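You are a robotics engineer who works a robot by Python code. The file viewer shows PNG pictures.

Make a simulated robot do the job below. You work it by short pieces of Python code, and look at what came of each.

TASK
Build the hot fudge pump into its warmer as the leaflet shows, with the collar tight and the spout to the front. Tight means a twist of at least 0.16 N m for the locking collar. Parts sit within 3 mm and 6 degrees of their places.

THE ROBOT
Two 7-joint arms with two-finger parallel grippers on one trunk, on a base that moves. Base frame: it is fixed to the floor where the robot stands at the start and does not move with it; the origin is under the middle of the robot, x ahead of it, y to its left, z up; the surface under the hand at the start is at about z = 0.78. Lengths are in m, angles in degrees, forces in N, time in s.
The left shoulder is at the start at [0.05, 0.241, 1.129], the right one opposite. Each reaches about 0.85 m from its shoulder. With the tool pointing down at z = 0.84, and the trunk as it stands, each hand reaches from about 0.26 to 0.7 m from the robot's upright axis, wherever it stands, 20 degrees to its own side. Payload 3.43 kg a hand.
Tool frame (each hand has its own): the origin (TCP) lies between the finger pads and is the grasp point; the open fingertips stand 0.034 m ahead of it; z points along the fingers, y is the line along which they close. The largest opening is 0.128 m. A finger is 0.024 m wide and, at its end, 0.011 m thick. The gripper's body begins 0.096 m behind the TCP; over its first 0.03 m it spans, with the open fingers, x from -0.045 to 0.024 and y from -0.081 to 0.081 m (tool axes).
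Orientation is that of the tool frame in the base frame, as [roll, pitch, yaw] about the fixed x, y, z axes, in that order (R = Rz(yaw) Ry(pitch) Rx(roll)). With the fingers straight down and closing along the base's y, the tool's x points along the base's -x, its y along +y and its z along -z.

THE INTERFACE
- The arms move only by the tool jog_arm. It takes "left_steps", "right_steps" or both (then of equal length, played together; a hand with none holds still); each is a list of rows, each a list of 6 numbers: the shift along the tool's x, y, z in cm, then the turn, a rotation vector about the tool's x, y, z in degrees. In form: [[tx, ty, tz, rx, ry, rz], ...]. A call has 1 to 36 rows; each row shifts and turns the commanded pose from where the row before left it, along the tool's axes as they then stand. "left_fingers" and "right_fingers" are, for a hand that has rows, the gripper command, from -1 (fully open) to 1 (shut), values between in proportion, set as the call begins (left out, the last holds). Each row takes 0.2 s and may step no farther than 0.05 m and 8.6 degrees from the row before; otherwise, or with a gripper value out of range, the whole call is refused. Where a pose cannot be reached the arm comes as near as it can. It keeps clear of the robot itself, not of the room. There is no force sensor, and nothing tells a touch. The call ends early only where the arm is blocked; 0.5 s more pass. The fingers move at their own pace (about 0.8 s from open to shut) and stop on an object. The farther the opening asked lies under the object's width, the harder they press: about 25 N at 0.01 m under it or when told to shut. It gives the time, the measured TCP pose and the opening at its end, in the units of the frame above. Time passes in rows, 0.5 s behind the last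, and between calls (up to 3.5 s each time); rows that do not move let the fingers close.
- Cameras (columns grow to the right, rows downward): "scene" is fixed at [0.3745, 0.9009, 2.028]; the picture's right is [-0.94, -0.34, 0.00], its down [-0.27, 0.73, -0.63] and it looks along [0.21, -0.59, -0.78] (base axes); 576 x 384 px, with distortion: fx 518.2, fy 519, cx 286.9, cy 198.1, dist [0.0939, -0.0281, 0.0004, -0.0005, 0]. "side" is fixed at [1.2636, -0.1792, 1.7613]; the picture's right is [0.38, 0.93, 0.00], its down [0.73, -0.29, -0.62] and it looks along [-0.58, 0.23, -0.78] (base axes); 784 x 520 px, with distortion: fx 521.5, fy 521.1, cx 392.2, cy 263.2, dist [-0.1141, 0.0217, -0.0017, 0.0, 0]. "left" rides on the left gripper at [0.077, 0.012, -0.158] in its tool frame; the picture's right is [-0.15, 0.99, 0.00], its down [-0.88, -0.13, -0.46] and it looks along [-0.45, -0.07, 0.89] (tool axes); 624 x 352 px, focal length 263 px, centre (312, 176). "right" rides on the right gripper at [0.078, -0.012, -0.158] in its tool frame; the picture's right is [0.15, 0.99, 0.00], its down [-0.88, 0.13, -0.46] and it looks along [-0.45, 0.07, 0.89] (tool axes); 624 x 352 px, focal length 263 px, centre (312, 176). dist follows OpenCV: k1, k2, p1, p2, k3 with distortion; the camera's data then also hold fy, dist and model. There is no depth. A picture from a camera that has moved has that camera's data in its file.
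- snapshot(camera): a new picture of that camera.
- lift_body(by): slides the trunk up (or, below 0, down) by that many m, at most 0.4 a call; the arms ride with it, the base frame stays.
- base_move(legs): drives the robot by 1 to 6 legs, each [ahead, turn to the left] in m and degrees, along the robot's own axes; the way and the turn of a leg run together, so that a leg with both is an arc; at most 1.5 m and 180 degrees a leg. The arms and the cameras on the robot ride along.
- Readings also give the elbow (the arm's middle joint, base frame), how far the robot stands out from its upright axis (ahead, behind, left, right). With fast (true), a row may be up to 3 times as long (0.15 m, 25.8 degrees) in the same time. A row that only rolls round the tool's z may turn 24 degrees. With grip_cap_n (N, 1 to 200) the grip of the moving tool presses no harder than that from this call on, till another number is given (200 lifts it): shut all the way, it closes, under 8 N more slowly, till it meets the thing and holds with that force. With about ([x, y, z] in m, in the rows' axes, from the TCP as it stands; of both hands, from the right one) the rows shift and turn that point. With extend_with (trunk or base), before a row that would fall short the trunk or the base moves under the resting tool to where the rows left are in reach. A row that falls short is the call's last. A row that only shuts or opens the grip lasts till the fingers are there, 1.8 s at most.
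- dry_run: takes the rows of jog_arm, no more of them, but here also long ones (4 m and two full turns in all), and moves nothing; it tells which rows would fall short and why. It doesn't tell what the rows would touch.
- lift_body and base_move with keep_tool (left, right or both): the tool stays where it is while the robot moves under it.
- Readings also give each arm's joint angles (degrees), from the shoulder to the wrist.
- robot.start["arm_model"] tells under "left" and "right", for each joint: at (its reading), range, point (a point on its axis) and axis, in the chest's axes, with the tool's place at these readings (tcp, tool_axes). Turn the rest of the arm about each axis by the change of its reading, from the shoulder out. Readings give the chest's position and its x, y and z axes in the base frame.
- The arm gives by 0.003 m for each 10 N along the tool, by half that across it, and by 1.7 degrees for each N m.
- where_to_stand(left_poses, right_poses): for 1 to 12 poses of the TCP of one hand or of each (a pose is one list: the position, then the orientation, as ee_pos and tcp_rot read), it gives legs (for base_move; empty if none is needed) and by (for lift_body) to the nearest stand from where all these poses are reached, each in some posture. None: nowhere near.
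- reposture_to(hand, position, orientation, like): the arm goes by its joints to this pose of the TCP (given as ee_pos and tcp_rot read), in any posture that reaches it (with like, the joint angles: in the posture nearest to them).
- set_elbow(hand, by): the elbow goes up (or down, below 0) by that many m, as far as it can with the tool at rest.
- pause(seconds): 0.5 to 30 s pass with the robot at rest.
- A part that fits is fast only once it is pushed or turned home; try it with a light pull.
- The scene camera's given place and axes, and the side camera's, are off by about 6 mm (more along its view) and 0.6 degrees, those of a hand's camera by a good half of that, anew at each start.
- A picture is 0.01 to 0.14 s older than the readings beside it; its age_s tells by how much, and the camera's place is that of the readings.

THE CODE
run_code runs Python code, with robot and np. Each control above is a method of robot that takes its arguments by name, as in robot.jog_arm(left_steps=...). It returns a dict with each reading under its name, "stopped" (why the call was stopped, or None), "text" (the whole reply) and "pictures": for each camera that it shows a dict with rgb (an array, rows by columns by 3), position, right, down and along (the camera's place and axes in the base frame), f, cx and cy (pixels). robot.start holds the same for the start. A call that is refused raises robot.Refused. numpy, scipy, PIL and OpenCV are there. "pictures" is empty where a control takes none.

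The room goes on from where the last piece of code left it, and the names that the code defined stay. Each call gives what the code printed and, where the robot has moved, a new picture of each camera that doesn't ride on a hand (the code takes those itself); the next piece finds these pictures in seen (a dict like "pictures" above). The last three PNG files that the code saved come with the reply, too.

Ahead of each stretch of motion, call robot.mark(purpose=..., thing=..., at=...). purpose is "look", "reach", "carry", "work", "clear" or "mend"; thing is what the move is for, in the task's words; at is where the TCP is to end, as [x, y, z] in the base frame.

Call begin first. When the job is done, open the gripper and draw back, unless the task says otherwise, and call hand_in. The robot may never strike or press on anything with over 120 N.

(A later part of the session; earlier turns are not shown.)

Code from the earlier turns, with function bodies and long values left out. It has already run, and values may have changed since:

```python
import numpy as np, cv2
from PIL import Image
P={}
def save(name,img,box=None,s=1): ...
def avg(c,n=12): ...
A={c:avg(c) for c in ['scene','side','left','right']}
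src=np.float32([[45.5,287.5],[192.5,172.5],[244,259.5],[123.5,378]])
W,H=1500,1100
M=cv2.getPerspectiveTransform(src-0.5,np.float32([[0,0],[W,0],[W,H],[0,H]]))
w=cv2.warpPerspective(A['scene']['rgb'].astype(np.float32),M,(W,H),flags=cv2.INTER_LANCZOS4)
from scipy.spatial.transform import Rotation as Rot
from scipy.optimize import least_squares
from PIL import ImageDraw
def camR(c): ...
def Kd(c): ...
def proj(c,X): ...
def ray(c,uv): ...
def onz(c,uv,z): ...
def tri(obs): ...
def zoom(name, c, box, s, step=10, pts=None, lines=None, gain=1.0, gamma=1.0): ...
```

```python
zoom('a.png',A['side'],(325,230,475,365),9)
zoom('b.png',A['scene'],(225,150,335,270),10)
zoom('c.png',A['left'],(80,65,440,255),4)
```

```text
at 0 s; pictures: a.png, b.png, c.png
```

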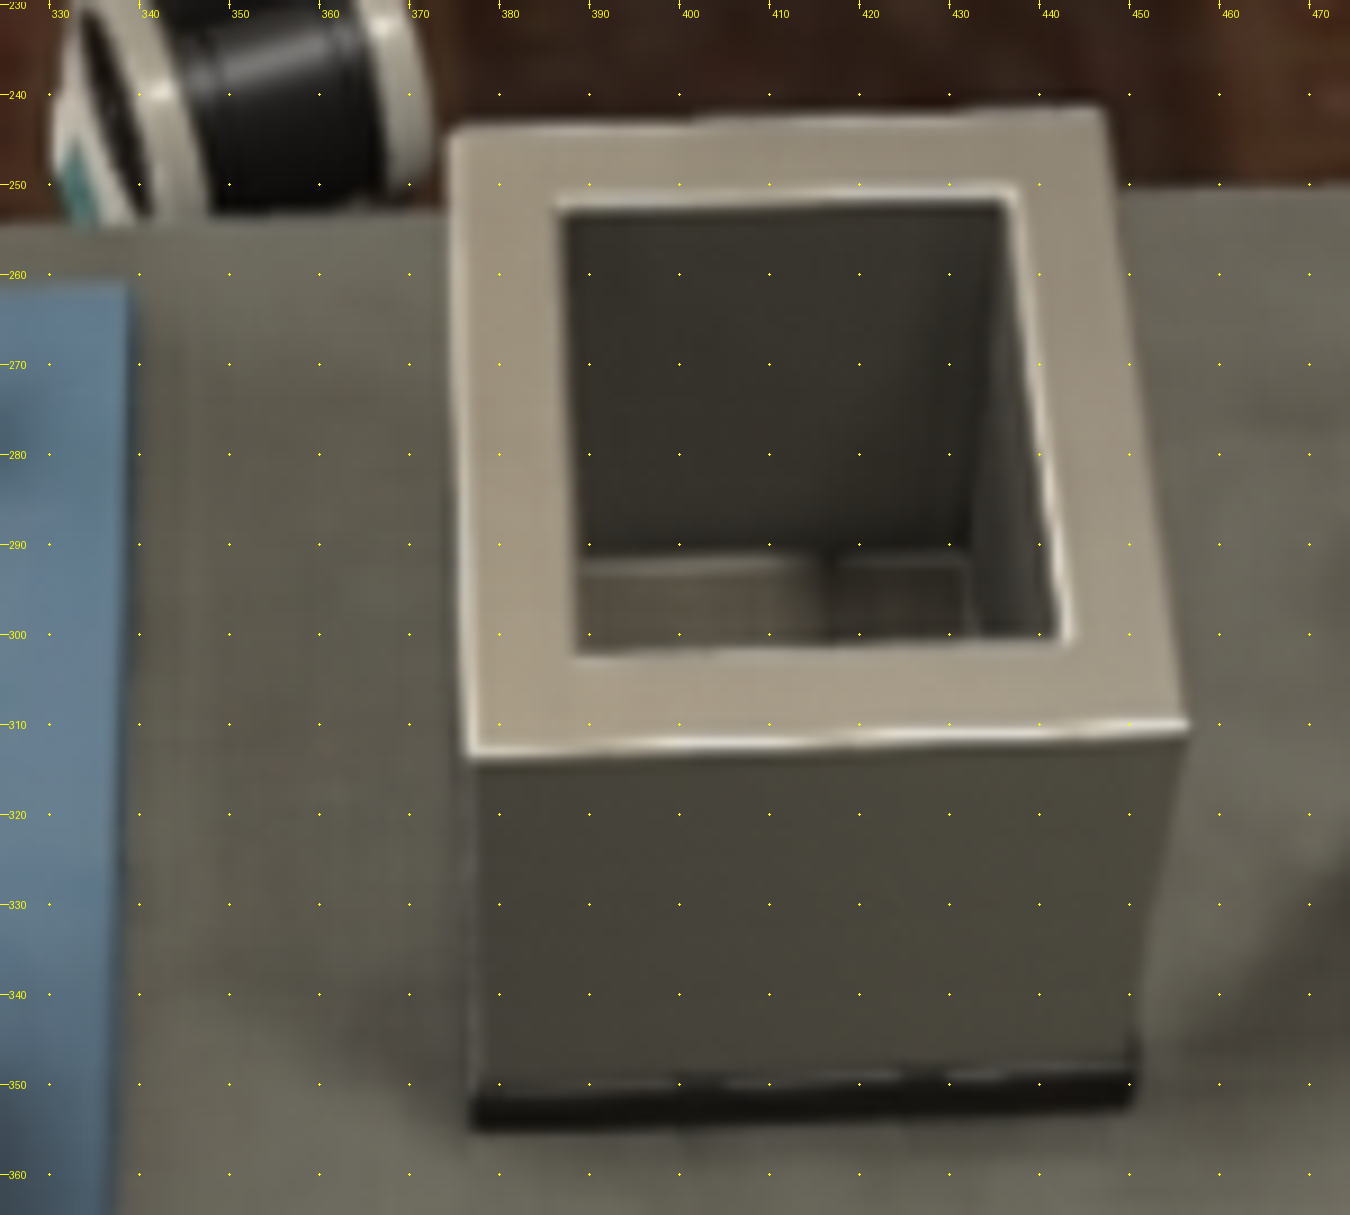

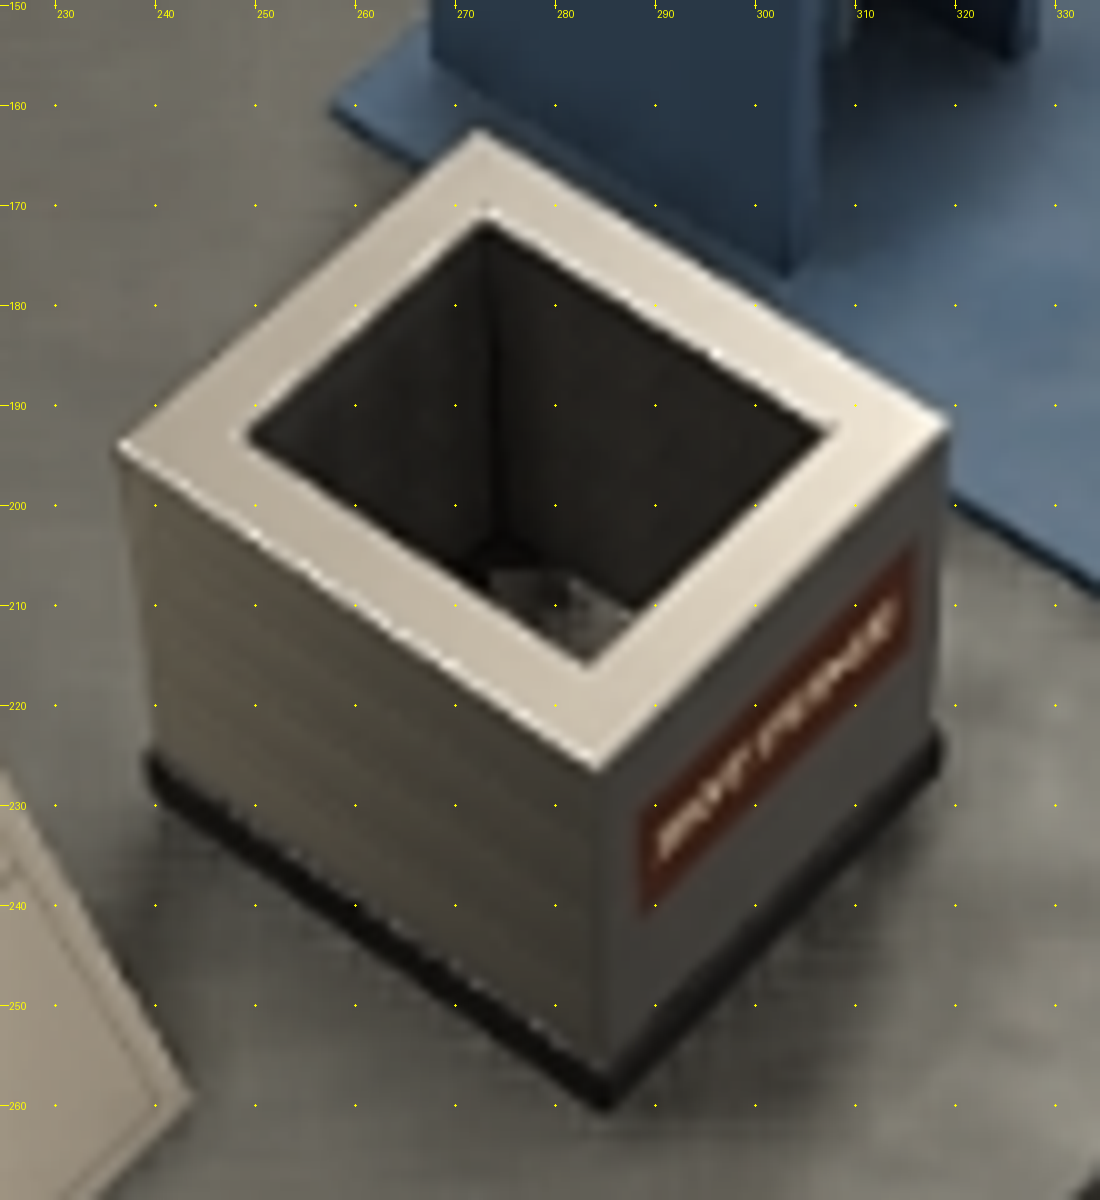

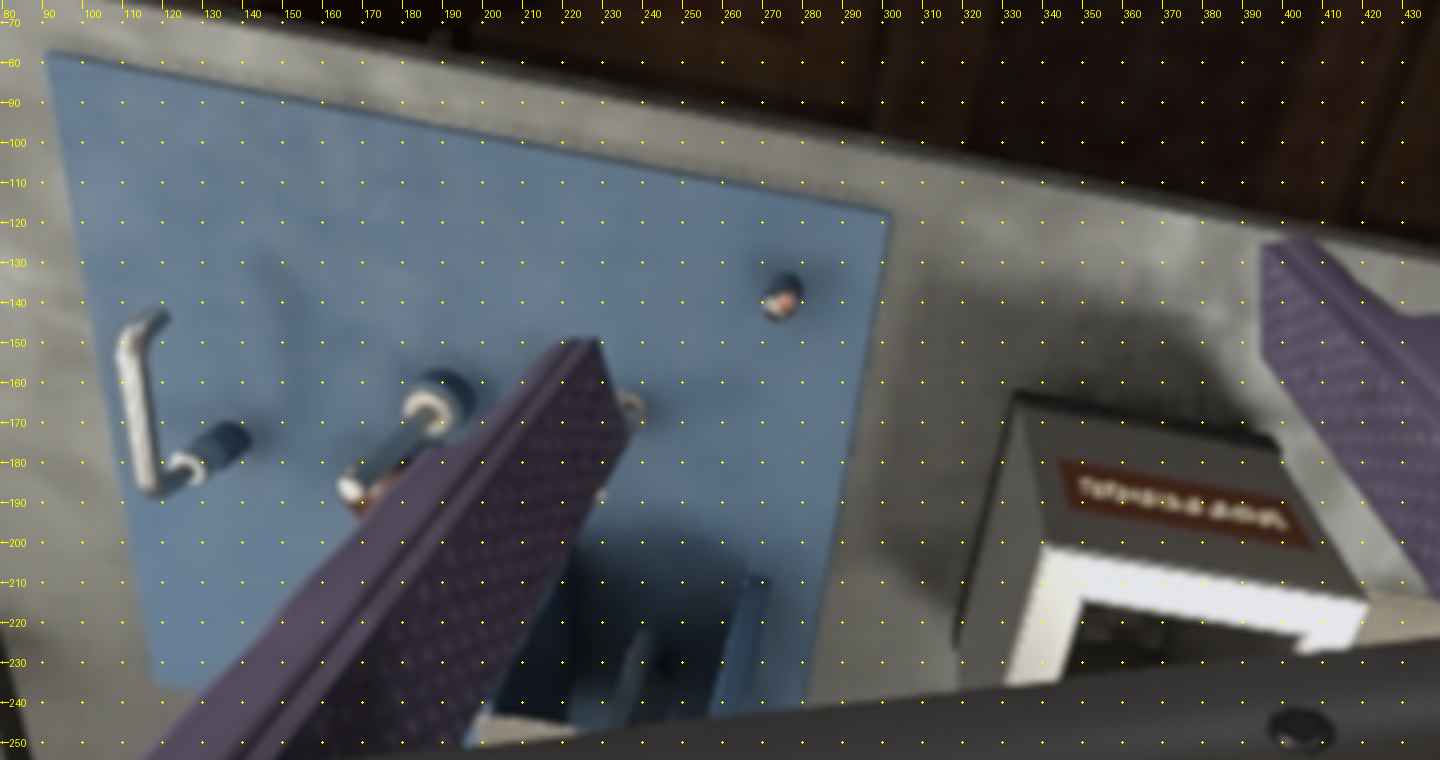

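```python
def Rrpy(r): return Rot.from_euler('xyz',r,degrees=True).as_matrix()
S0=robot.start
V={}  # views
V['scene']=dict(cam=A['scene'],mount='scene',Rm=np.eye(3))
V['side']=dict(cam=A['side'],mount='side',Rm=np.eye(3))
V['L0']=dict(cam=A['left'],mount='left',Rm=Rrpy(S0['left_tcp_rot']),p=np.array(S0['left_ee_pos']))
V['R0']=dict(cam=A['right'],mount='right',Rm=Rrpy(S0['right_tcp_rot']),p=np.array(S0['right_ee_pos']))
OB={
'matFR':{'side':(165.8,266.2),'R0':(280,63.5),'L0':(91.2,77.2)},
'matFL':{'side':(338.8,261.2),'R0':(449,157),'L0':(302.5,117.8),'scene':(359,223.3)},
'matBR':{'scene':(335,93.5),'R0':(214,215),'L0':(118,235)},
'matBL':{'scene':(257.5,160),'side':(335.7,422.5)},
'ball':{'side':(315.8,270),'scene':(355.6,198),'R0':(423.5,171.3),'L0':(274.5,140.3)},
'springT':{'side':(273.2,289.6),'scene':(348,155.8),'R0':(375.3,202.3)},
'rodT':{'side':(222,289),'scene':(365,131),'R0':(331,192),'L0':(167,186.5)},
'pistonT':{'side':(232,311.5),'scene':(362.2,150.3),'R0':(328.5,172),'L0':(186,167)},
'collarT':{'side':(190.2,393.5),'scene':(325.1,114.6),'R0':(269.5,224.7)},
'knob':{'side':(216.6,333),'scene':(352.5,138),'R0':(307,187.2)},
'neckT':{'side':(270.8,350.6),'scene':(293.4,113.2)},
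'sockT':{'side':(274.4,321.6),'scene':(308.8,122)},
'lidFR':{'side':(247,316),'scene':(327.3,121.3)},
'lidFL':{'side':(308.3,314.3),'scene':(304,142.4)},
'lidBL':{'side':(304.5,380.3),'scene':(269.3,122.2)},
'lidBR':{'side':(237.8,382.3),'scene':(293,102.6)},
'wFR':{'side':(374.3,243.7),'scene':(319.4,191.8),'L0':(340,200.8)},
'wFL':{'side':(447,241.3),'scene':(284,226.6),'L0':(421.5,215.5)},
'wBL':{'side':(456.7,310.7),'scene':(236,194)},
'wBR':{'side':(376.3,313.7),'scene':(272.3,162.3)},
'iFR':{'side':(387,252.8),'scene':(307.7,192.7),'L0':(350,214)},
'iFL':{'side':(436.3,251.6),'scene':(283.2,216.2)},
'iBL':{'side':(442.3,300.7),'scene':(249,193)},
'iBR':{'side':(388.4,302.4),'scene':(273,171.3)},
'spoutNut':{'side':(170.5,328.2),'scene':(371.4,118.8),'L0':(126,181.5)},
}
MN=['scene','side','left','right']
COR={m:np.zeros(6) for m in MN}
def corr(view,cor=None):
    cor=COR if cor is None else cor
    c=dict(view['cam']); x=cor[view['mount']]; Rm=view['Rm']
    dR=Rot.from_rotvec(Rm@x[3:]).as_matrix()
    c['position']=np.array(c['position'])+Rm@x[:3]
    for k in('right','down','along'): c[k]=dR@np.array(c[k])
    return c
def projf(c,X):
    Y=(np.atleast_2d(X)-c['position'])@camR(c).T; x=Y[:,0]/Y[:,2];y=Y[:,1]/Y[:,2]
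    d=c.get('dist',None)
    if d is not None:
        r2=x*x+y*y;k=1+d[0]*r2+d[1]*r2*r2
        x,y=x*k+2*d[2]*x*y+d[3]*(r2+2*x*x),y*k+d[2]*(r2+2*y*y)+2*d[3]*x*y
    return np.stack([c['f']*x+c['cx'],c.get('fy',c['f'])*y+c['cy']],1)
proj=lambda c,X:projf(c,np.array(X,float))
PT={}
KN=[] # (view, X known, uv, sigma)
def BA(extra=None,verbose=True):
    global COR,PT
    names=list(OB)
    X0=[tri([(corr(V[v]),np.array(uv)) for v,uv in OB[n].items()])[0] for n in names]
    x0=np.concatenate([np.concatenate([COR[m] for m in MN]),np.ravel(X0)])
    def res(x):
        cor={m:x[6*i:6*i+6] for i,m in enumerate(MN)}
        C={v:corr(V[v],cor) for v in V}; X=x[24:].reshape(-1,3); r=[]
        for m in MN:
            s=(0.005,np.radians(.45)) if m in('scene','side') else (0.0025,np.radians(.3))
            r+=list(cor[m][:3]/s[0])+list(cor[m][3:]/s[1])
        for n,p in zip(names,X):
            for v,uv in OB[n].items(): r+=list((projf(C[v],p)[0]-uv)/0.4)
        for v,p,uv,s in KN: r+=list((projf(C[v],p)[0]-uv)/s)
        if extra: r+=list(extra(dict(zip(names,X)),C,cor))
        return np.array(r)
    o=least_squares(res,x0,x_scale=0.003,loss='soft_l1',f_scale=2)
    COR={m:o.x[6*i:6*i+6] for i,m in enumerate(MN)}; PT=dict(zip(names,o.x[24:].reshape(-1,3)))
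    if verbose:
        for m in MN: print(m,np.round(COR[m][:3]*1000,1),np.round(np.degrees(COR[m][3:]),2))
        for n in names: print(n,np.round(PT[n],4),{v:tuple(np.round(projf(corr(V[v]),PT[n])[0]-uv,1).tolist()) for v,uv in OB[n].items()})
    return o
def ex(X,C,cor):
    r=[]
    for g in(['matFR','matFL','matBR','matBL'],['wFR','wFL','wBL','wBR','iFR','iFL','iBL','iBR'],['lidFR','lidFL','lidBL','lidBR']):
        z=np.array([X[k][2] for k in g]); r+=list((z-z.mean())/0.0004)
    return r
o=BA(ex)
```

```text
scene [ 2.5 -1.2  0.1] [ 0.43 -0.45  0.44]
side [ 1.5 -3.1 -1.2] [ 0.02 -0.44  0.25]
left [-0.7  0.5  0.2] [-0.07  0.19 -0.08]
right [ 1.8  0.5 -0.5] [-0.11  0.11 -0.09]
matFR [ 0.3629 -0.4081  0.7783] {'side': (0.2, 0.4), 'R0': (0.0, 0.1), 'L0': (-0.1, -0.2)}
matFL [ 0.5015 -0.011   0.7781] {'side': (0.1, -0.3), 'R0': (0.1, 0.0), 'L0': (-0.2, 0.1), 'scene': (-0.1, -0.1)}
matBR [ 0.7397 -0.5411  0.7783] {'scene': (-0.3, 0.2), 'R0': (-0.2, -0.0), 'L0': (0.0, -0.2)}
matBL [ 0.8804 -0.1434  0.7783] {'scene': (0.0, -0.0), 'side': (0.0, 0.0)}
ball [ 0.5316 -0.0735  0.8095] {'side': (0.3, -0.0), 'scene': (0.2, 0.3), 'R0': (0.0, 0.0), 'L0': (-0.3, 0.2)}
springT [ 0.5916 -0.1793  0.8661] {'side': (-0.1, -0.0), 'scene': (-0.1, 0.1), 'R0': (-0.0, 0.0)}
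rodT [ 0.5676 -0.2787  0.8881] {'side': (-0.1, -0.1), 'scene': (-0.0, -0.2), 'R0': (-0.0, -0.1), 'L0': (0.2, 0.1)}
pistonT [ 0.567  -0.2788  0.8017] {'side': (-0.1, -0.1), 'scene': (0.0, -0.1), 'R0': (-0.1, -0.1), 'L0': (0.3, 0.1)}
collarT [ 0.7306 -0.3973  0.8033] {'side': (-0.1, 0.1), 'scene': (0.2, 0.1), 'R0': (0.1, 0.1)}
knob [ 0.6113 -0.3205  0.8038] {'side': (0.1, 0.1), 'scene': (0.1, -0.1), 'R0': (0.1, -0.0)}
neckT [ 0.7816 -0.2156  0.95  ] {'side': (0.0, 0.0), 'scene': (0.0, -0.0)}
sockT [ 0.7253 -0.1949  0.9497] {'side': (-0.0, -0.0), 'scene': (-0.1, 0.1)}
lidFR [ 0.6795 -0.2409  0.927 ] {'side': (0.1, 0.1), 'scene': (0.3, -0.1)}
lidFL [ 0.7178 -0.1311  0.927 ] {'side': (-0.0, -0.0), 'scene': (-0.1, 0.0)}
lidBL [ 0.8462 -0.176   0.927 ] {'side': (-0.1, -0.0), 'scene': (-0.1, 0.1)}
lidBR [ 0.8082 -0.2861  0.9269] {'side': (0.1, 0.0), 'scene': (0.1, -0.2)}
wFR [0.6123 0.0426 0.9407] {'side': (0.2, 0.1), 'scene': (0.3, -0.1), 'L0': (-0.0, 0.1)}
wFL [0.6625 0.1834 0.9409] {'side': (-0.0, 0.5), 'scene': (0.1, -0.1), 'L0': (0.1, -0.3)}
wBL [0.8218 0.1276 0.9407] {'side': (-0.0, 0.1), 'scene': (0.0, 0.2)}
wBR [ 0.7721 -0.0139  0.9407] {'side': (0.0, 0.0), 'scene': (0.0, -0.0)}
iFR [0.6426 0.0577 0.9405] {'side': (-0.3, -0.4), 'scene': (-0.4, 0.2), 'L0': (0.0, 0.2)}
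iFL [0.6771 0.1524 0.9405] {'side': (0.0, -0.3), 'scene': (-0.2, -0.3)}
iBL [0.7909 0.1122 0.9406] {'side': (-0.1, -0.1), 'scene': (-0.2, 0.1)}
iBR [0.7573 0.0164 0.9407] {'side': (0.2, 0.1), 'scene': (0.3, -0.1)}
spoutNut [ 0.5744 -0.4102  0.8205] {'side': (-0.2, -0.1), 'scene': (-0.3, 0.2), 'L0': (0.0, -0.0)}
at 0 s; pictures: none, as the robot has not moved
```

```python
def yawof(a,b): d=PT[b]-PT[a]; return np.degrees(np.arctan2(d[1],d[0]))
print('yaws',yawof('matFR','matBR'),yawof('matFL','matBL'),yawof('matFR','matFL')-90,'| warmer',yawof('wFR','wBR'),yawof('wFL','wBL'),yawof('wFR','wFL')-90,yawof('wBR','wBL')-90,'| lid',yawof('lidFR','lidBR'),yawof('lidFL','lidBL'),yawof('lidFR','lidFL')-90,yawof('lidBR','lidBL')-90)
TH=-19.3
def pose(p,yaw=TH): return [float(p[0]),float(p[1]),float(p[2]),180.,0.,180+yaw]
wc=np.mean([PT[k] for k in['wFR','wFL','wBL','wBR']],0); print(wc)
poses=[pose([.7816,-.2156,.963]),pose([.7816,-.2156,1.14]),pose([.736,.078,1.14]),pose([.736,.078,.976]),pose([.5316,-.0735,.835]),pose([.7306,-.3973,.815]),pose([.5744,-.41,.845]),pose([.68,.098,1.0])]
r=robot.where_to_stand(right_poses=poses); print(r['text'])
zoom('a.png',A['scene'],(376,60,576,384),4,step=20,gamma=0.7)
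zoom('b.png',A['side'],(0,0,460,290),3,step=20,gamma=0.7)
zoom('c.png',A['right'],(0,0,624,352),2,step=0,gamma=0.6)
```

```text
yaws -19.43952667812898 -19.26220670018714 -19.23769868622756 | warmer -19.473979863775973 -19.315491913353235 -19.647697236684778 -19.346435957051895 | lid -19.365578579384568 -19.262834579324895 -19.241905672724386 -19.03255557233328
[0.71715889 0.08492602 0.94072329]
legs: [[0.225, 0.0], [0.0, 30.0]]
by: 0.1
at 0 s; pictures: scene, side, a.png, b.png, c.png
```

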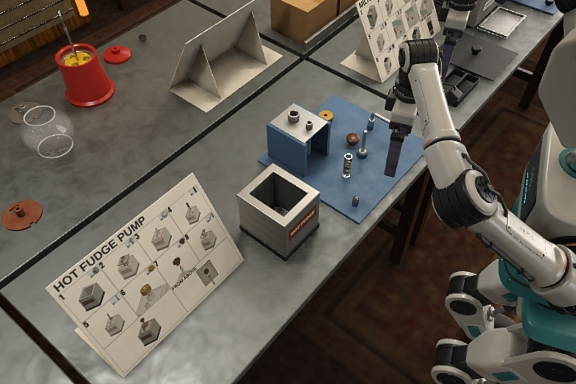

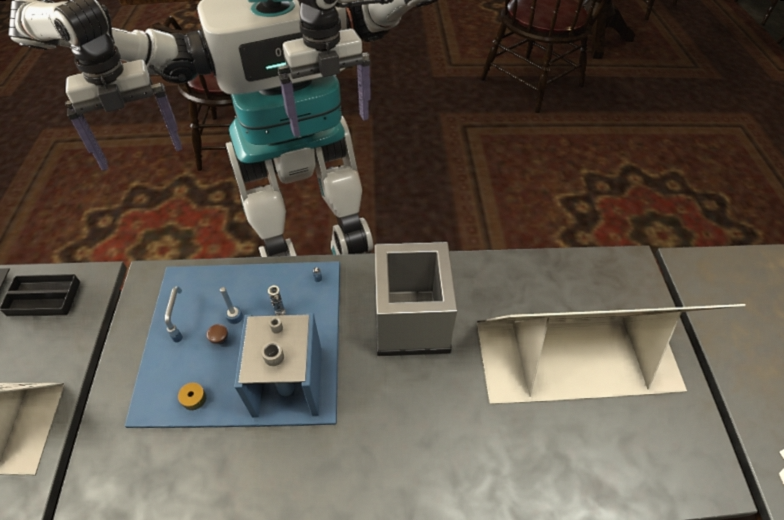

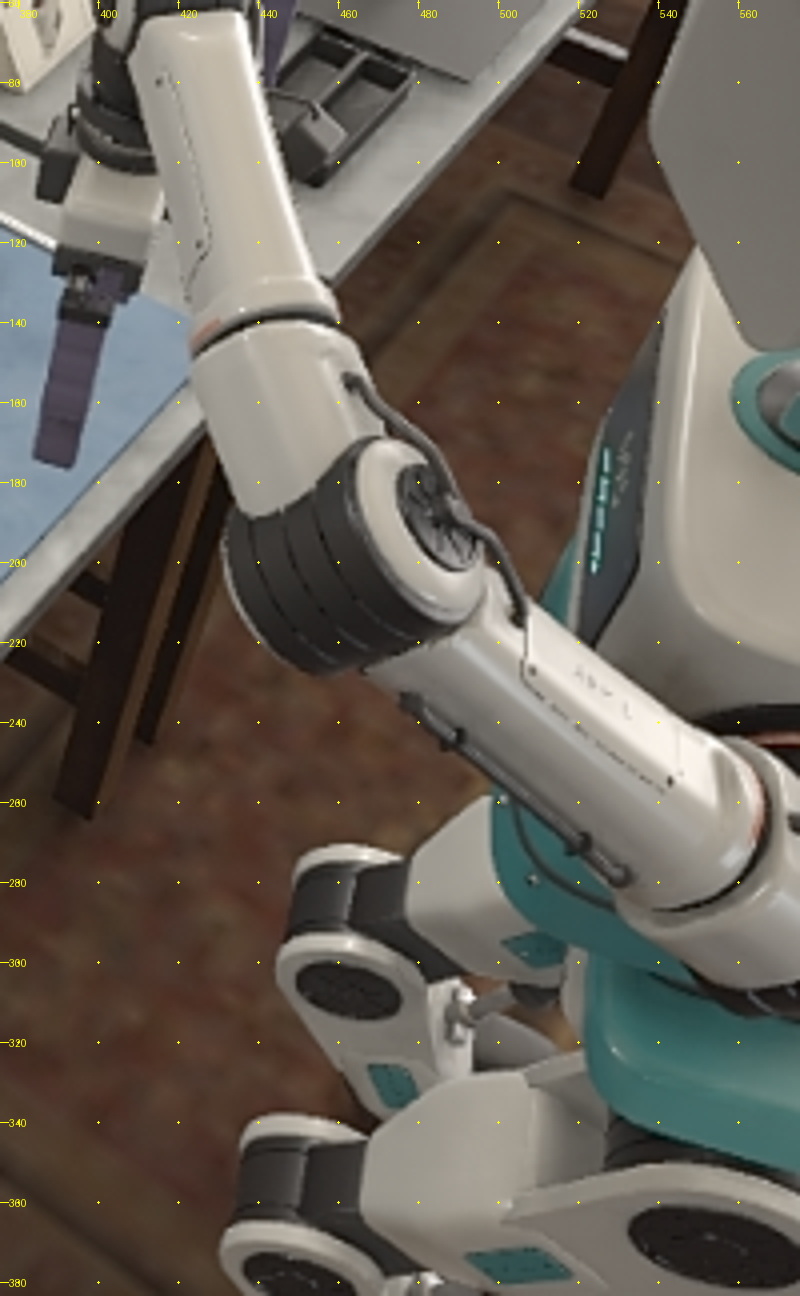

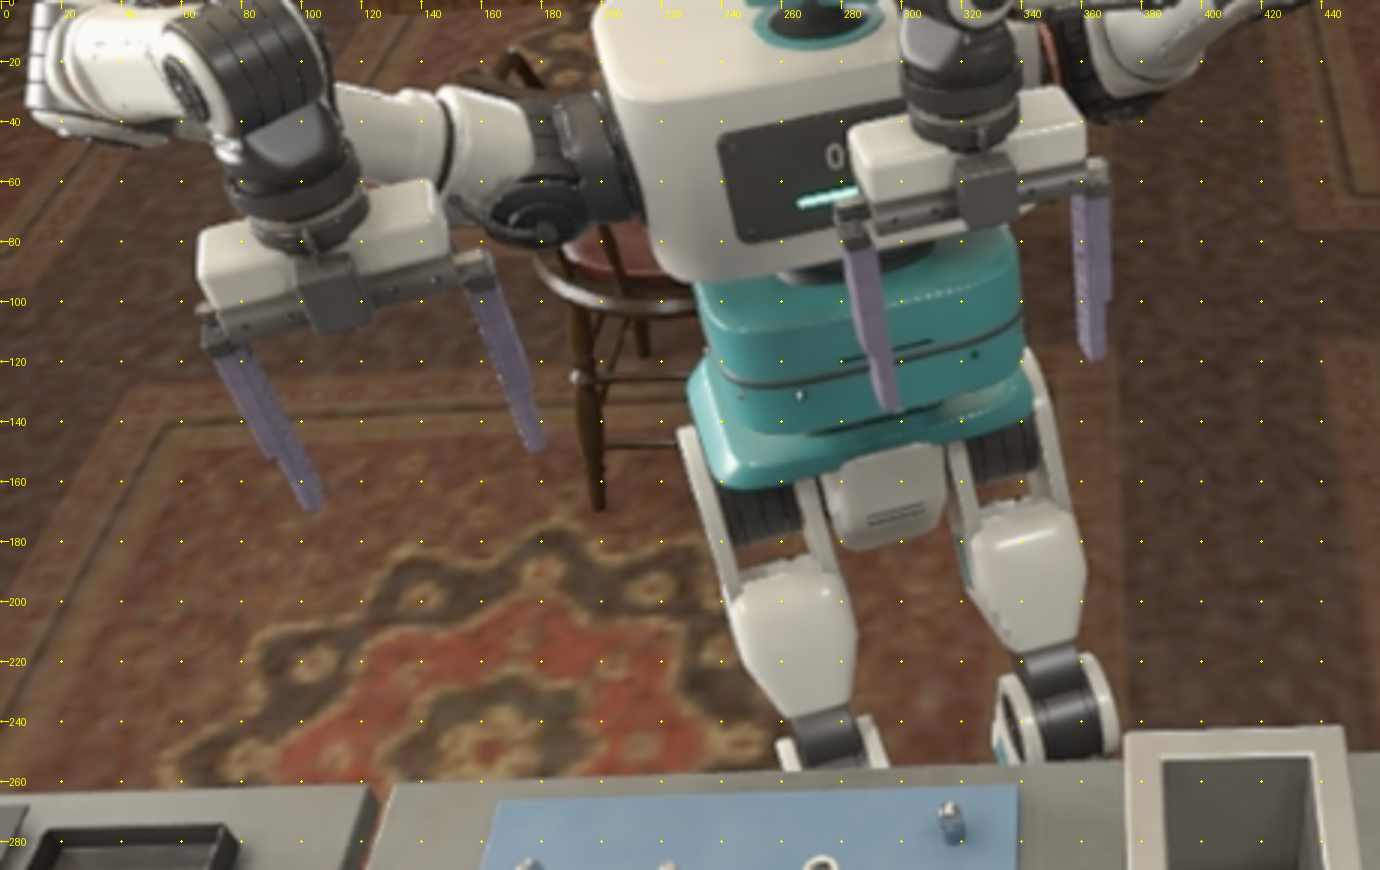

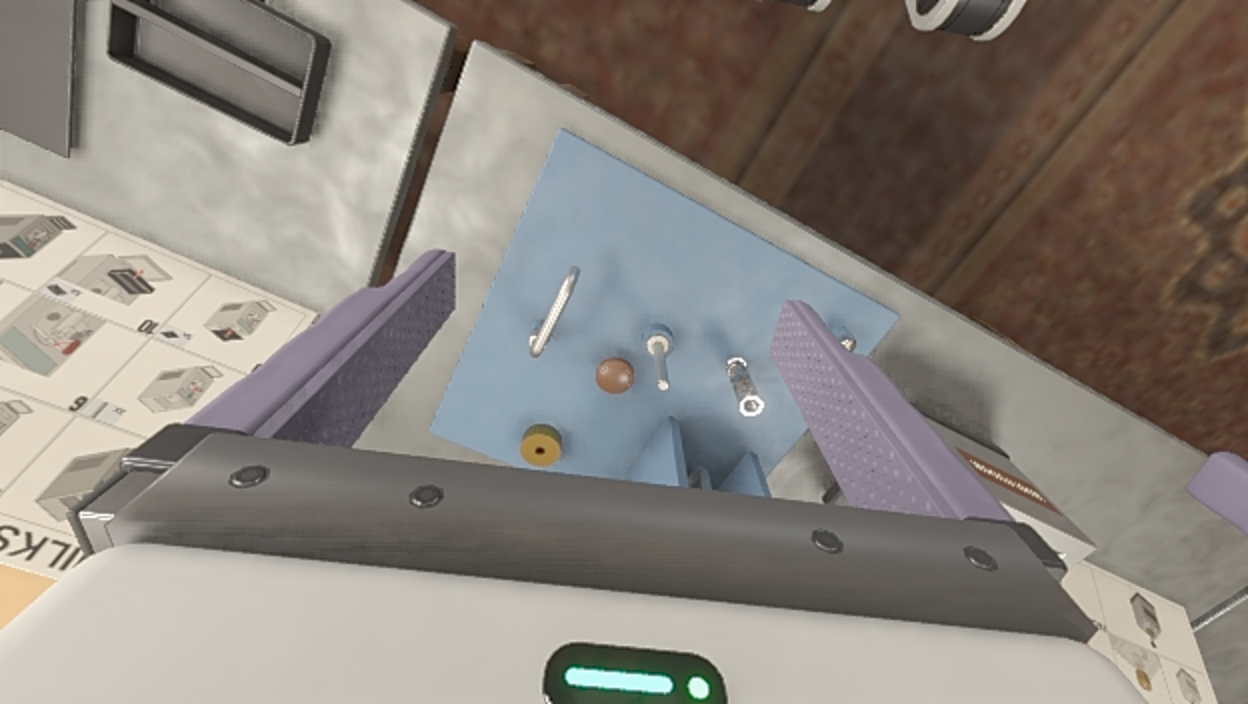

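```python
Cs,Cd=corr(V['scene']),corr(V['side'])
print('left knee',tri([(Cs,np.array([450,355.])),(Cd,np.array([352,238.]))]))
print('belly top L',tri([(Cs,np.array([527,322.])),(Cd,np.array([340,140.]))]))
print('hip R',tri([(Cs,np.array([502,275.])),(Cd,np.array([245,158.]))]))
n_=np.array([np.cos(np.radians(TH)),np.sin(np.radians(TH)),0]); l_=np.array([-n_[1],n_[0],0]); ez=np.array([0,0,1.])
uvz=lambda p:np.array([p@n_,p@l_,p[2]])
W=lambda u,v,z:u*n_+v*l_+z*ez
for uv in[(130,262),(250,258),(600,246)]: print('edge',uvz(onz(Cd,uv,.775)))
print('leg foot',uvz(onz(Cs,(397,264),0)))
AM=robot.start['arm_model']
def fk(h,q,full=False):
    m=AM[h]; R=np.eye(3); t=np.zeros(3); pts=[];axs=[]
    for i in range(7):
        p=np.array(m['point'][i]);a=np.array(m['axis'][i]);a=a/np.linalg.norm(a)
        pts.append(R@p+t);axs.append(R@a)
        Ri=Rot.from_rotvec(a*np.radians(q[i]-m['at'][i])).as_matrix()
        t=R@(p-Ri@p)+t; R=R@Ri
    P=R@np.array(m['tcp'])+t; RT=R@np.array(m['tool_axes']).T
    return (P,RT,np.array(pts),np.array(axs)) if full else (P,RT)
def ik(h,P,RT,q0,it=60,marg=3):
    q=np.array(q0,float); rg=np.array(AM[h]['range']);lo=rg[:,0]+marg;hi=rg[:,1]-marg;mid=rg.mean(1)
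    for k in range(it):
        p,R,pts,axs=fk(h,q,True)
        e=np.r_[P-p,0.3*Rot.from_matrix(RT@R.T).as_rotvec()]
        if np.linalg.norm(e)<1e-4 and k>15: break
        J=np.vstack([np.cross(axs,p-pts).T,0.3*axs.T])
        g=-((q-mid)/(hi-mid))**5*0.15
        free=np.ones(7,bool)
        for _ in range(3):
            Jf=J*free; Jp=Jf.T@np.linalg.inv(Jf@Jf.T+1e-4*np.eye(6))
            dq=Jp@e+(np.eye(7)-Jp@Jf)@(g*free)*(k<it-15)
            bad=((q<=lo+1e-6)&(dq<0))|((q>=hi-1e-6)&(dq>0))
            if not bad.any(): break
            free&=~bad
        dq=np.degrees(dq); dq*=min(1,15/max(1e-9,np.abs(dq).max()))
        q=np.clip(q+dq,lo,hi)
    return q,np.linalg.norm(e)
def Rz(a): return Rot.from_euler('z',a,degrees=True).as_matrix()
def Rdown(yaw): return Rz(yaw)@np.diag([-1.,1,-1])
def ikw(h,st,P,RT,q0):
    x,y,hd,z=st; Rb=Rz(hd); return ik(h,Rb.T@(np.array(P)-[x,y,z]),Rb.T@RT,q0)
T={'lid':[.7816,-.2156,.963],'lidup':[.7816,-.2156,1.14],'wup':[.736,.078,1.14],'w':[.736,.078,.976],'ball':[.5316,-.0735,.835],'plunger':[.5676,-.2787,.9],'collar':[.7306,-.3973,.815],'spout':[.5744,-.41,.845],'sock':[.68,.098,1.0]}
for (u,v,hd,z) in[(.2,.15,TH,1.2),(.2,.2,TH,1.22),(.22,.25,TH,1.22),(.21,.1,0,1.22),(.21,.15,0,1.22)]:
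    p=W(u,v,0); st=(p[0],p[1],hd,z); print('stand',u,v,hd,z,np.round(p,3)); q=np.array(AM['right']['at'])
    for k,t in T.items():
        q,e=ikw('right',st,t,Rdown(TH),q); print('  ',k,np.round(q),round(e,4))
```

```text
left knee (array([0.13756829, 0.12294235, 0.41521325]), [array([-1. ,  0.6]), array([-0.9, -0.6])])
belly top L (array([0.02597366, 0.13635546, 0.75383195]), [array([-3.9,  2.5]), array([-3. , -2.4])])
hip R (array([ 0.03776517, -0.0988966 ,  0.70832411]), [array([ 17.9, -16.2]), array([19.8, 12.9])])
edge [ 0.45690103 -0.36292608  0.775     ]
edge [ 0.45651411 -0.06195489  0.775     ]
edge [0.45395338 0.80638161 0.775     ]
leg foot [ 0.47678124 -0.27614695  0.        ]
stand 0.2 0.15 -19.3 1.2 [0.238 0.075 0.   ]
   lid [ -63.  144.   56.   94.  -70.   58. -131.] 0.1316
   lidup [ -63.  144.   78.   85.  -70.   82. -132.] 0.1204
   wup [-63. 144.  87. 117. -72.  65. -97.] 0.2442
   w [ -63.  144.   67.  115.  -69.   49. -111.] 0.2553
   ball [-63. 144.  44. 133. -94.  43. -90.] 0.1177
   plunger [ -61.  142.   39.  110.  -76.   54. -123.] 0.0001
   collar [ -63.  144.   27.   87.  -59.   39. -153.] 0.1186
   spout [ -63.  143.   20.   91.  -58.   42. -154.] 0.0
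   sock [ -63.  144.   71.  119.  -69.   52. -105.] 0.239
stand 0.2 0.2 -19.3 1.22 [0.255 0.123 0.   ]
   lid [ -63.  144.   51.   91.  -68.   57. -136.] 0.1104
   lidup [ -63.  144.   74.   81.  -70.   84. -137.] 0.0926
   wup [ -63.  144.   83.  111.  -68.   68. -106.] 0.2028
   w [ -63.  144.   64.  114.  -70.   50. -112.] 0.2208
   ball [-63. 144.  37. 132. -98.  41. -91.] 0.0944
   plunger [ -60.  138.   32.  109.  -77.   50. -130.] 0.0001
   collar [ -63.  144.   21.   84.  -53.   36. -161.] 0.1197
   spout [ -63.  144.   11.   87.  -46.   36. -169.] 0.0051
   sock [-63. 144.  69. 123. -75.  54. -99.] 0.2009
stand 0.22 0.25 -19.3 1.22 [0.29  0.163 0.   ]
   lid [ -63.  144.   48.   88.  -66.   59. -140.] 0.0744
   lidup [ -63.  144.   74.   77.  -70.   89. -141.] 0.0565
   wup [ -63.  144.   84.  111.  -67.   74. -105.] 0.1597
   w [ -63.  144.   64.  118.  -76.   54. -104.] 0.1758
   ball [ -63.  144.   32.  133. -103.   40.  -88.] 0.0608
   plunger [ -54.  131.   24.  111.  -78.   49. -136.] 0.0001
   collar [ -63.  144.   15.   81.  -47.   35. -169.] 0.1007
   spout [ -63.  132.   15.   86.  -57.   41. -169.] 0.0029
   sock [-63. 144.  69. 124. -75.  58. -98.] 0.1578
stand 0.21 0.1 0 1.22 [0.231 0.025 0.   ]
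   lid [ -63.  144.   45.   87.  -65.   62. -124.] 0.0306
   lidup [ -63.  144.   74.   74.  -69.   95. -125.] 0.0118
   wup [-63. 144.  82. 105. -68.  73. -93.] 0.1664
   w [-63. 144.  62. 113. -75.  53. -91.] 0.1823
   ball [ -63.  144.   36.  135. -102.   41.  -67.] 0.0898
   plunger [ -47.  127.   18.  128.  -90.   48. -102.] 0.0
   collar [ -63.  144.    6.   85.  -40.   32. -157.] 0.0378
   spout [ -44.  122.   -2.  111.  -81.   36. -131.] 0.0001
   sock [-63. 144.  67. 118. -75.  56. -85.] 0.1751
stand 0.21 0.15 0 1.22 [0.248 0.072 0.   ]
   lid [ -63.  144.   41.   83.  -62.   63. -130.] 0.0023
   lidup [ -51.  144.   53.   74.  -57.   88. -133.] 0.0
   wup [-63. 144.  82. 104. -68.  78. -93.] 0.1271
   w [-63. 144.  61. 112. -75.  56. -92.] 0.1425
   ball [ -63.  144.   31.  137. -107.   41.  -64.] 0.0591
   plunger [ -36.  119.    6.  128.  -91.   50. -111.] 0.0
   collar [ -63.  143.   -0.   82.  -30.   31. -169.] 0.0316
   spout [ -36.  116.  -11.  108.  -79.   38. -143.] 0.0001
   sock [-63. 144.  67. 118. -75.  60. -85.] 0.1349
at 0 s; pictures: none, as the robot has not moved
```

```python
T={'lid':[.7816,-.2156,.963],'lidup':[.7816,-.2156,1.14],'wup':[.736,.078,1.14],'w':[.736,.078,.976],'ball':[.5316,-.0735,.835],'plunger':[.5676,-.2787,.9],'collar':[.7306,-.3973,.815],'knob':[.611,-.32,.82],'spout':[.5744,-.41,.845],'sock':[.68,.098,1.0]}
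rgL=np.array(AM['left']['range'])
out=[]
for u in(.2,.24):
  for v in(-.1,-.05,0,.05):
    for hd in(-19.3,-35,-50):
      for z in(1.13,1.22):
        p=W(u,v,0); st=(p[0],p[1],hd,z); q=np.array(AM['left']['at']); mm=[];ee=[];Q=[]
        for k,t in T.items():
            q,e=ikw('left',st,t,Rdown(TH),q); ee.append(e); mm.append(np.min(np.minimum(q-rgL[:,0],rgL[:,1]-q))); Q.append(q)
        out.append((u,v,hd,z,max(ee),min(mm),Q))
        print(u,v,hd,z,round(max(ee),3),list(T)[int(np.argmax(ee))],round(min(mm)),list(T)[int(np.argmin(mm))],'min elbow',round(min(q[3] for q in Q)))
```

```text
0.2 -0.1 -19.3 1.13 0.258 ball 3 lidup min elbow 5
0.2 -0.1 -19.3 1.22 0.364 sock 3 collar min elbow 5
0.2 -0.1 -35 1.13 0.035 wup 3 wup min elbow 49
0.2 -0.1 -35 1.22 0.014 wup 3 wup min elbow 37
0.2 -0.1 -50 1.13 0.171 wup 3 lidup min elbow 63
0.2 -0.1 -50 1.22 0.154 wup 3 wup min elbow 67
0.2 -0.05 -19.3 1.13 0.042 collar 3 collar min elbow 18
0.2 -0.05 -19.3 1.22 0.055 collar 3 collar min elbow 16
0.2 -0.05 -35 1.13 0.016 wup 3 wup min elbow 33
0.2 -0.05 -35 1.22 0.456 sock 3 wup min elbow 5
0.2 -0.05 -50 1.13 0.155 wup 3 wup min elbow 66
0.2 -0.05 -50 1.22 0.018 ball 3 ball min elbow 58
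0.2 0 -19.3 1.13 0.297 sock 3 lidup min elbow 5
0.2 0 -19.3 1.22 0.08 collar 3 collar min elbow 16
0.2 0 -35 1.13 0.423 sock 3 wup min elbow 5
0.2 0 -35 1.22 0.411 sock 3 wup min elbow 5
0.2 0 -50 1.13 0.125 wup 3 wup min elbow 55
0.2 0 -50 1.22 0.009 ball 3 ball min elbow 45
0.2 0.05 -19.3 1.13 0.096 collar 3 collar min elbow 13
0.2 0.05 -19.3 1.22 0.111 spout 3 collar min elbow 20
0.2 0.05 -35 1.13 0.384 sock 3 wup min elbow 5
0.2 0.05 -35 1.22 0.376 sock 3 collar min elbow 5
0.2 0.05 -50 1.13 0.09 wup 3 wup min elbow 39
0.2 0.05 -50 1.22 0.066 wup 3 wup min elbow 21
0.24 -0.1 -19.3 1.13 0.0 ball 3 wup min elbow 27
0.24 -0.1 -19.3 1.22 0.046 collar 5 collar min elbow 17
0.24 -0.1 -35 1.13 0.071 wup 3 wup min elbow 65
0.24 -0.1 -35 1.22 0.011 ball 3 ball min elbow 56
0.24 -0.1 -50 1.13 0.21 wup 3 lidup min elbow 64
0.24 -0.1 -50 1.22 0.043 ball 3 ball min elbow 79
0.24 -0.05 -19.3 1.13 0.017 collar 3 wup min elbow 22
0.24 -0.05 -19.3 1.22 0.03 collar 3 collar min elbow 20
0.24 -0.05 -35 1.13 0.048 wup 3 wup min elbow 54
0.24 -0.05 -35 1.22 0.004 ball 3 ball min elbow 43
0.24 -0.05 -50 1.13 0.186 wup 3 lidup min elbow 78
0.24 -0.05 -50 1.22 0.043 ball 3 ball min elbow 71
0.24 0 -19.3 1.13 0.045 collar 3 collar min elbow 26
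0.24 0 -19.3 1.22 0.057 collar 3 collar min elbow 26
0.24 0 -35 1.13 0.022 ball 3 wup min elbow 37
0.24 0 -35 1.22 0.0 wup 3 wup min elbow 17
0.24 0 -50 1.13 0.151 wup 3 wup min elbow 68
0.24 0 -50 1.22 0.128 wup 3 wup min elbow 60
0.24 0.05 -19.3 1.13 0.08 spout 3 collar min elbow 18
0.24 0.05 -19.3 1.22 0.108 spout 3 collar min elbow 29
0.24 0.05 -35 1.13 0.403 sock 3 wup min elbow 5
0.24 0.05 -35 1.22 0.388 sock 3 collar min elbow 5
0.24 0.05 -50 1.13 0.109 wup 3 wup min elbow 56
0.24 0.05 -50 1.22 0.016 sock 3 ball min elbow 46
at 0 s; pictures: none, as the robot has not moved
```

```python
import time
def rv(a,t):
    K=np.array([[0,-a[2],a[1]],[a[2],0,-a[0]],[-a[1],a[0],0]]); return np.eye(3)+np.sin(t)*K+(1-np.cos(t))*K@K
MD={h:dict(p=np.array(AM[h]['point']),a=np.array(AM[h]['axis'])/np.linalg.norm(AM[h]['axis'],axis=1)[:,None],at=np.array(AM[h]['at']),tcp=np.array(AM[h]['tcp']),R=Rot.from_matrix(np.array(AM[h]['tool_axes']).T).as_matrix(),rg=np.array(AM[h]['range'])) for h in AM}
def fk(h,q,full=False):
    m=MD[h]; R=np.eye(3); t=np.zeros(3); pts=np.zeros((7,3));axs=np.zeros((7,3)); dq=np.radians(q-m['at'])
    for i in range(7):
        p=m['p'][i];a=m['a'][i]; pts[i]=R@p+t;axs[i]=R@a; Ri=rv(a,dq[i]); t=R@(p-Ri@p)+t; R=R@Ri
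    P=R@m['tcp']+t; RT=R@m['R']
    return (P,RT,pts,axs) if full else (P,RT)
def ik2(h,P,RT,q0,w=0.004):
    rg=MD[h]['rg'];mid=rg.mean(1);hw=(rg[:,1]-rg[:,0])/2
    def f(q):
        p,R=fk(h,q); return np.r_[P-p,0.3*Rot.from_matrix(RT@R.T).as_rotvec(),w*((q-mid)/hw)**5]
    def J(q):
        p,R,pts,axs=fk(h,q,True)
        return np.vstack([-np.radians(1)*np.vstack([np.cross(axs,p-pts).T,0.3*axs.T]),np.diag(w*5*((q-mid)/hw)**4/hw)])
    o=least_squares(f,np.clip(q0,rg[:,0]+1,rg[:,1]-1),J,bounds=(rg[:,0],rg[:,1]),max_nfev=40)
    return o.x,np.linalg.norm(o.fun[:6]),np.min(np.minimum(o.x-rg[:,0],rg[:,1]-o.x))
def ikw(h,st,P,RT,q0):
    x,y,hd,z=st; Rb=Rz(hd); return ik2(h,Rb.T@(np.array(P)-[x,y,z]),Rb.T@RT,q0)
qn={'left':np.array([110,35,-100,70,-55,80,-117.]),'right':np.array([110,35,100,70,55,80,117.])}
for q in([110,35,100,70,55,80,117],[110,35,-100,70,-55,80,-117],[110,35,-100,70,-55,80,63]): 
    p,R=fk('right',np.array(q,float)); print(np.round(p,2),np.round(R[:,2],2),np.round(R[:,0],2))
t0=time.time()
for (u,v,hd,z) in[(.24,-.1,-19.3,1.13),(.24,-.05,-30,1.22),(.24,0,-35,1.2),(.27,-.05,-25,1.2),(.27,0,-30,1.2)]:
    p=W(u,v,0); st=(p[0],p[1],hd,z); print('stand',u,v,hd,z,np.round(p,3))
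    for k,t in T.items():
        q,e,m=ikw('left',st,t,Rdown(TH),qn['left']); print('  ',k,np.round(q),round(e,4),round(m))
print(time.time()-t0)
```

```text
[ 0.2  -0.7  -0.22] [-0.18  0.1  -0.98] [-0.8   0.57  0.21]
[ 0.57 -0.15 -0.08] [ 0.04  0.44 -0.9 ] [-0.88  0.44  0.18]
[ 0.57 -0.15 -0.08] [ 0.04  0.44 -0.9 ] [ 0.88 -0.44 -0.18]
stand 0.24 -0.1 -19.3 1.13 [ 0.193 -0.174  0.   ]
   lid [ 105.   23. -104.   67.  -74.   88. -138.] 0.0 27
   lidup [ 124.   11. -113.   44.  -56.  104. -150.] 0.0001 11
   wup [ 144.   59. -120.   83.  -67.  110. -159.] 0.0001 5
   w [ 116.   72. -106.   99.  -81.   97. -154.] 0.0001 18
   ball [  86.   59. -101.  140. -102.   82.  -98.] 0.0002 4
   plunger [ 102.   18. -102.  105.  -81.   79.  -95.] 0.0 36
   collar [  82.  -14.  -93.   27.  -92.   83. -139.] 0.0003 9
   knob [  88.   11. -101.   88.  -91.   78. -103.] 0.0 34
   spout [  89.   -6.  -98.   72.  -88.   82. -102.] 0.0 17
   sock [ 123.   81. -106.  111.  -79.  104. -150.] 0.0001 11
stand 0.24 -0.05 -30 1.22 [ 0.21  -0.127  0.   ]
   lid [  94.   35. -101.   81.  -85.   82. -125.] 0.0 33
   lidup [ 119.   30. -110.   73.  -65.   93. -131.] 0.0 22
   wup [ 136.   82. -110.  107.  -76.  112. -143.] 0.0001 3
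   w [  72.   89.  -73.  115.  -91.   89. -144.] 0.0 26
   ball [  62.   59.  -99.  139. -125.   80.  -85.] 0.0001 5
   plunger [  87.   22. -102.  107.  -97.   78.  -84.] 0.0 37
   collar [  73.   -7.  -93.   28.  -98.   75. -133.] 0.0002 16
   knob [  75.   15. -100.   86. -104.   75.  -96.] 0.0 38
   spout [  77.   -2.  -98.   68. -100.   78.  -97.] 0.0 21
   sock [  39.  105.  -43.  127.  -83.   81. -143.] 0.0 17
stand 0.24 0 -35 1.2 [ 0.227 -0.079  0.   ]
   lid [  98.   36. -102.   83.  -83.   83. -118.] 0.0 32
   lidup [ 122.   30. -112.   73.  -62.   94. -126.] 0.0 21
   wup [ 148.   83. -117.  112.  -72.  115. -133.] 0.0003 0
   w [  19.   98.  -21.  122.  -85.   85. -135.] 0.0 22
   ball [  69.   53. -103.  141. -121.   82.  -73.] 0.0002 3
   plunger [  91.   19. -102.  104.  -92.   78.  -79.] 0.0 37
   collar [  75.   -8.  -92.   26.  -96.   77. -130.] 0.0002 15
   knob [  78.   14. -100.   84. -101.   76.  -92.] 0.0 37
   spout [ 79.  -5. -97.  63. -97.  80. -95.] 0.0 18
   sock [  34.  112.  -36.  134.  -77.   77. -135.] 0.0001 10
stand 0.27 -0.05 -25 1.2 [ 0.238 -0.136  0.   ]
   lid [  98.   30. -102.   83.  -82.   83. -123.] 0.0 32
   lidup [ 122.   25. -110.   73.  -61.   94. -130.] 0.0 21
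   wup [ 140.   76. -114.  108.  -71.  110. -142.] 0.0001 5
   w [  94.   85.  -91.  117.  -89.   92. -142.] 0.0 23
   ball [  69.   53. -103.  142. -122.   82.  -82.] 0.0002 2
   plunger [  91.   15. -103.  108.  -93.   78.  -81.] 0.0 36
   collar [  75.   -9.  -94.   36.  -98.   77. -128.] 0.0001 14
   knob [  78.   10. -101.   88. -102.   77.  -93.] 0.0 33
   spout [  78.   -7.  -97.   71. -100.   81.  -95.] 0.0 16
   sock [  31.  101.  -28.  129.  -81.   87. -141.] 0.0001 15
stand 0.27 0 -30 1.2 [ 0.255 -0.089  0.   ]
   lid [  98.   30. -102.   85.  -82.   83. -116.] 0.0 32
   lidup [ 123.   25. -110.   75.  -60.   93. -124.] 0.0 22
   wup [ 141.   79. -112.  115.  -69.  112. -131.] 0.0001 3
   w [  87.   88.  -84.  125.  -89.   92. -132.] 0.0 19
   ball [  71.   45. -106.  141. -122.   83.  -69.] 0.0002 3
   plunger [  91.   12. -103.  104.  -92.   78.  -77.] 0.0 35
   collar [  75.  -13.  -92.   29.  -98.   77. -127.] 0.0002 10
   knob [  77.    7. -101.   84. -102.   77.  -90.] 0.0 30
   spout [  77.  -11.  -96.   63. -100.   81.  -94.] 0.0001 12
   sock [  28.  107.  -27.  136.  -78.   81. -132.] 0.0001 8
1.9126629829406738
at 0 s; pictures: none, as the robot has not moved
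```

```python
qn['right']=qn['left'].copy()
T['knobup']=[.736,.078,1.12]
for (u,v,hd,z) in[(.18,.18,0,1.2),(.2,.18,0,1.15),(.2,.18,0,1.22),(.18,.14,10,1.2),(.22,.22,-10,1.2),(.2,.22,0,1.2)]:
    p=W(u,v,0); st=(p[0],p[1],hd,z); print('stand',u,v,hd,z,np.round(p,3))
    for k,t in T.items():
        q,e,m=ikw('right',st,t,Rdown(TH),qn['right']); print('  ',k,np.round(q),round(e,4),round(m))
```

```text
stand 0.18 0.18 0 1.2 [0.229 0.11  0.   ]
   lid [  97.   46. -101.   75.  -84.   85. -133.] 0.0 30
   lidup [ 121.   38. -113.   64.  -67.   98. -139.] 0.0001 17
   wup [ 122.    8. -109.   66.  -56.   91. -107.] 0.0 24
   w [ 100.   12. -103.   77.  -78.   82.  -98.] 0.0 33
   ball [  72.   52. -100.  131. -114.   80.  -78.] 0.0001 13
   plunger [  68.   86.  -80.  122.  -98.   81. -124.] 0.0 22
   collar [  71.   59.  -89.   61.  -91.   72. -159.] 0.0001 13
   knob [  62.   78.  -85.  104. -101.   70. -134.] 0.0 38
   spout [   2.   90.  -24.  100.  -94.   68. -150.] 0.0001 22
   sock [ 105.   13. -103.   89.  -75.   81.  -87.] 0.0 34
   knobup [ 119.    9. -108.   69.  -58.   90. -105.] 0.0 25
stand 0.2 0.18 0 1.15 [0.248 0.104 0.   ]
   lid [ 105.   48. -105.   80.  -79.   88. -130.] 0.0 27
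   lidup [ 129.   37. -117.   64.  -62.  102. -138.] 0.0001 13
   wup [ 129.    6. -110.   64.  -49.   95. -108.] 0.0 20
   w [ 108.   12. -104.   80.  -71.   83.  -96.] 0.0 32
   ball [  83.   52. -102.  138. -106.   82.  -72.] 0.0001 6
   plunger [  59.   90.  -62.  128.  -92.   88. -123.] 0.0 16
   collar [  78.   66.  -91.   73.  -91.   77. -154.] 0.0001 18
   knob [  65.   84.  -82.  112.  -99.   76. -132.] 0.0 32
   spout [  38.   98.  -56.  107.  -89.   71. -149.] 0.0001 23
   sock [ 114.   12. -103.   91.  -67.   82.  -86.] 0.0 33
   knobup [ 127.    7. -109.   67.  -52.   93. -106.] 0.0 22
stand 0.2 0.18 0 1.22 [0.248 0.104 0.   ]
   lid [  94.   48. -100.   81.  -86.   83. -129.] 0.0 32
   lidup [ 121.   43. -112.   73.  -69.   96. -134.] 0.0 19
   wup [ 121.   10. -107.   74.  -58.   89. -102.] 0.0 26
   w [  98.   13. -102.   82.  -81.   81.  -94.] 0.0 34
   ball [  68.   51. -101.  132. -120.   79.  -75.] 0.0001 12
   plunger [  57.   88.  -74.  125. -101.   77. -122.] 0.0 19
   collar [  68.   62.  -89.   67.  -92.   69. -156.] 0.0001 16
   knob [  57.   79.  -84.  106. -104.   67. -131.] 0.0 38
   spout [  13.   93.  -41.  103.  -94.   62. -148.] 0.0 24
   sock [ 103.   13. -102.   93.  -78.   80.  -83.] 0.0 35
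   knobup [ 118.   10. -106.   76.  -61.   87. -100.] 0.0 28
stand 0.18 0.14 10 1.2 [0.216 0.073 0.   ]
   lid [  97.   58. -101.   85.  -86.   86. -125.] 0.0 29
   lidup [ 127.   50. -116.   75.  -69.  100. -130.] 0.0 15
   wup [ 123.   15. -110.   71.  -57.   91. -100.] 0.0 24
   w [ 100.   20. -103.   81.  -79.   82.  -92.] 0.0 33
   ball [  70.   56. -100.  135. -117.   80.  -69.] 0.0001 9
   plunger [  31.  100.  -50.  130.  -96.   70. -116.] 0.0001 14
   collar [  64.   74.  -84.   75.  -92.   70. -150.] 0.0001 22
   knob [  30.   90.  -58.  112. -102.   64. -126.] 0.0 32
   spout [  37.  104.  -70.  109.  -89.   56. -144.] 0.0 28
   sock [ 105.   20. -103.   92.  -76.   82.  -81.] 0.0 33
   knobup [ 120.   16. -109.   73.  -60.   90.  -99.] 0.0 25
stand 0.22 0.22 -10 1.2 [0.28  0.135 0.   ]
   lid [  97.   39. -101.   76.  -83.   84. -134.] 0.0 31
   lidup [ 121.   32. -112.   66.  -65.   97. -141.] 0.0001 18
   wup [ 124.    3. -105.   72.  -54.   89. -107.] 0.0 26
   w [ 101.    6. -102.   82.  -78.   81.  -97.] 0.0 29
   ball [  73.   47. -103.  133. -116.   80.  -81.] 0.0001 11
   plunger [  78.   80.  -90.  122.  -98.   81. -128.] 0.0 22
   collar [  74.   51.  -92.   60.  -92.   73. -162.] 0.0001 10
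   knob [  69.   72.  -91.  103. -102.   71. -137.] 0.0 35
   spout [  66.   82.  -85.   98.  -96.   72. -154.] 0.0001 18
   sock [ 106.    7. -102.   94.  -74.   80.  -87.] 0.0 30
   knobup [ 121.    4. -105.   74.  -57.   88. -105.] 0.0 27
stand 0.2 0.22 0 1.2 [0.261 0.142 0.   ]
   lid [  97.   54. -101.   83.  -85.   85. -133.] 0.0 30
   lidup [ 125.   47. -114.   73.  -68.   99. -138.] 0.0 16
   wup [ 125.   16. -108.   80.  -56.   90. -102.] 0.0 25
   w [ 101.   20. -103.   90.  -79.   81.  -93.] 0.0 34
   ball [  67.   61.  -98.  138. -119.   80.  -80.] 0.0001 6
   plunger [  23.   98.  -41.  125.  -94.   72. -130.] 0.0 19
   collar [  69.   66.  -87.   65.  -91.   71. -161.] 0.0001 11
   knob [  53.   85.  -78.  106. -100.   67. -138.] 0.0 34
   spout [  35.   97.  -63.  100.  -89.   62. -156.] 0.0001 16
   sock [ 107.   20. -103.  101.  -76.   80.  -83.] 0.0 35
   knobup [ 122.   17. -107.   82.  -59.   88. -101.] 0.0 27
at 0 s; pictures: none, as the robot has not moved
```

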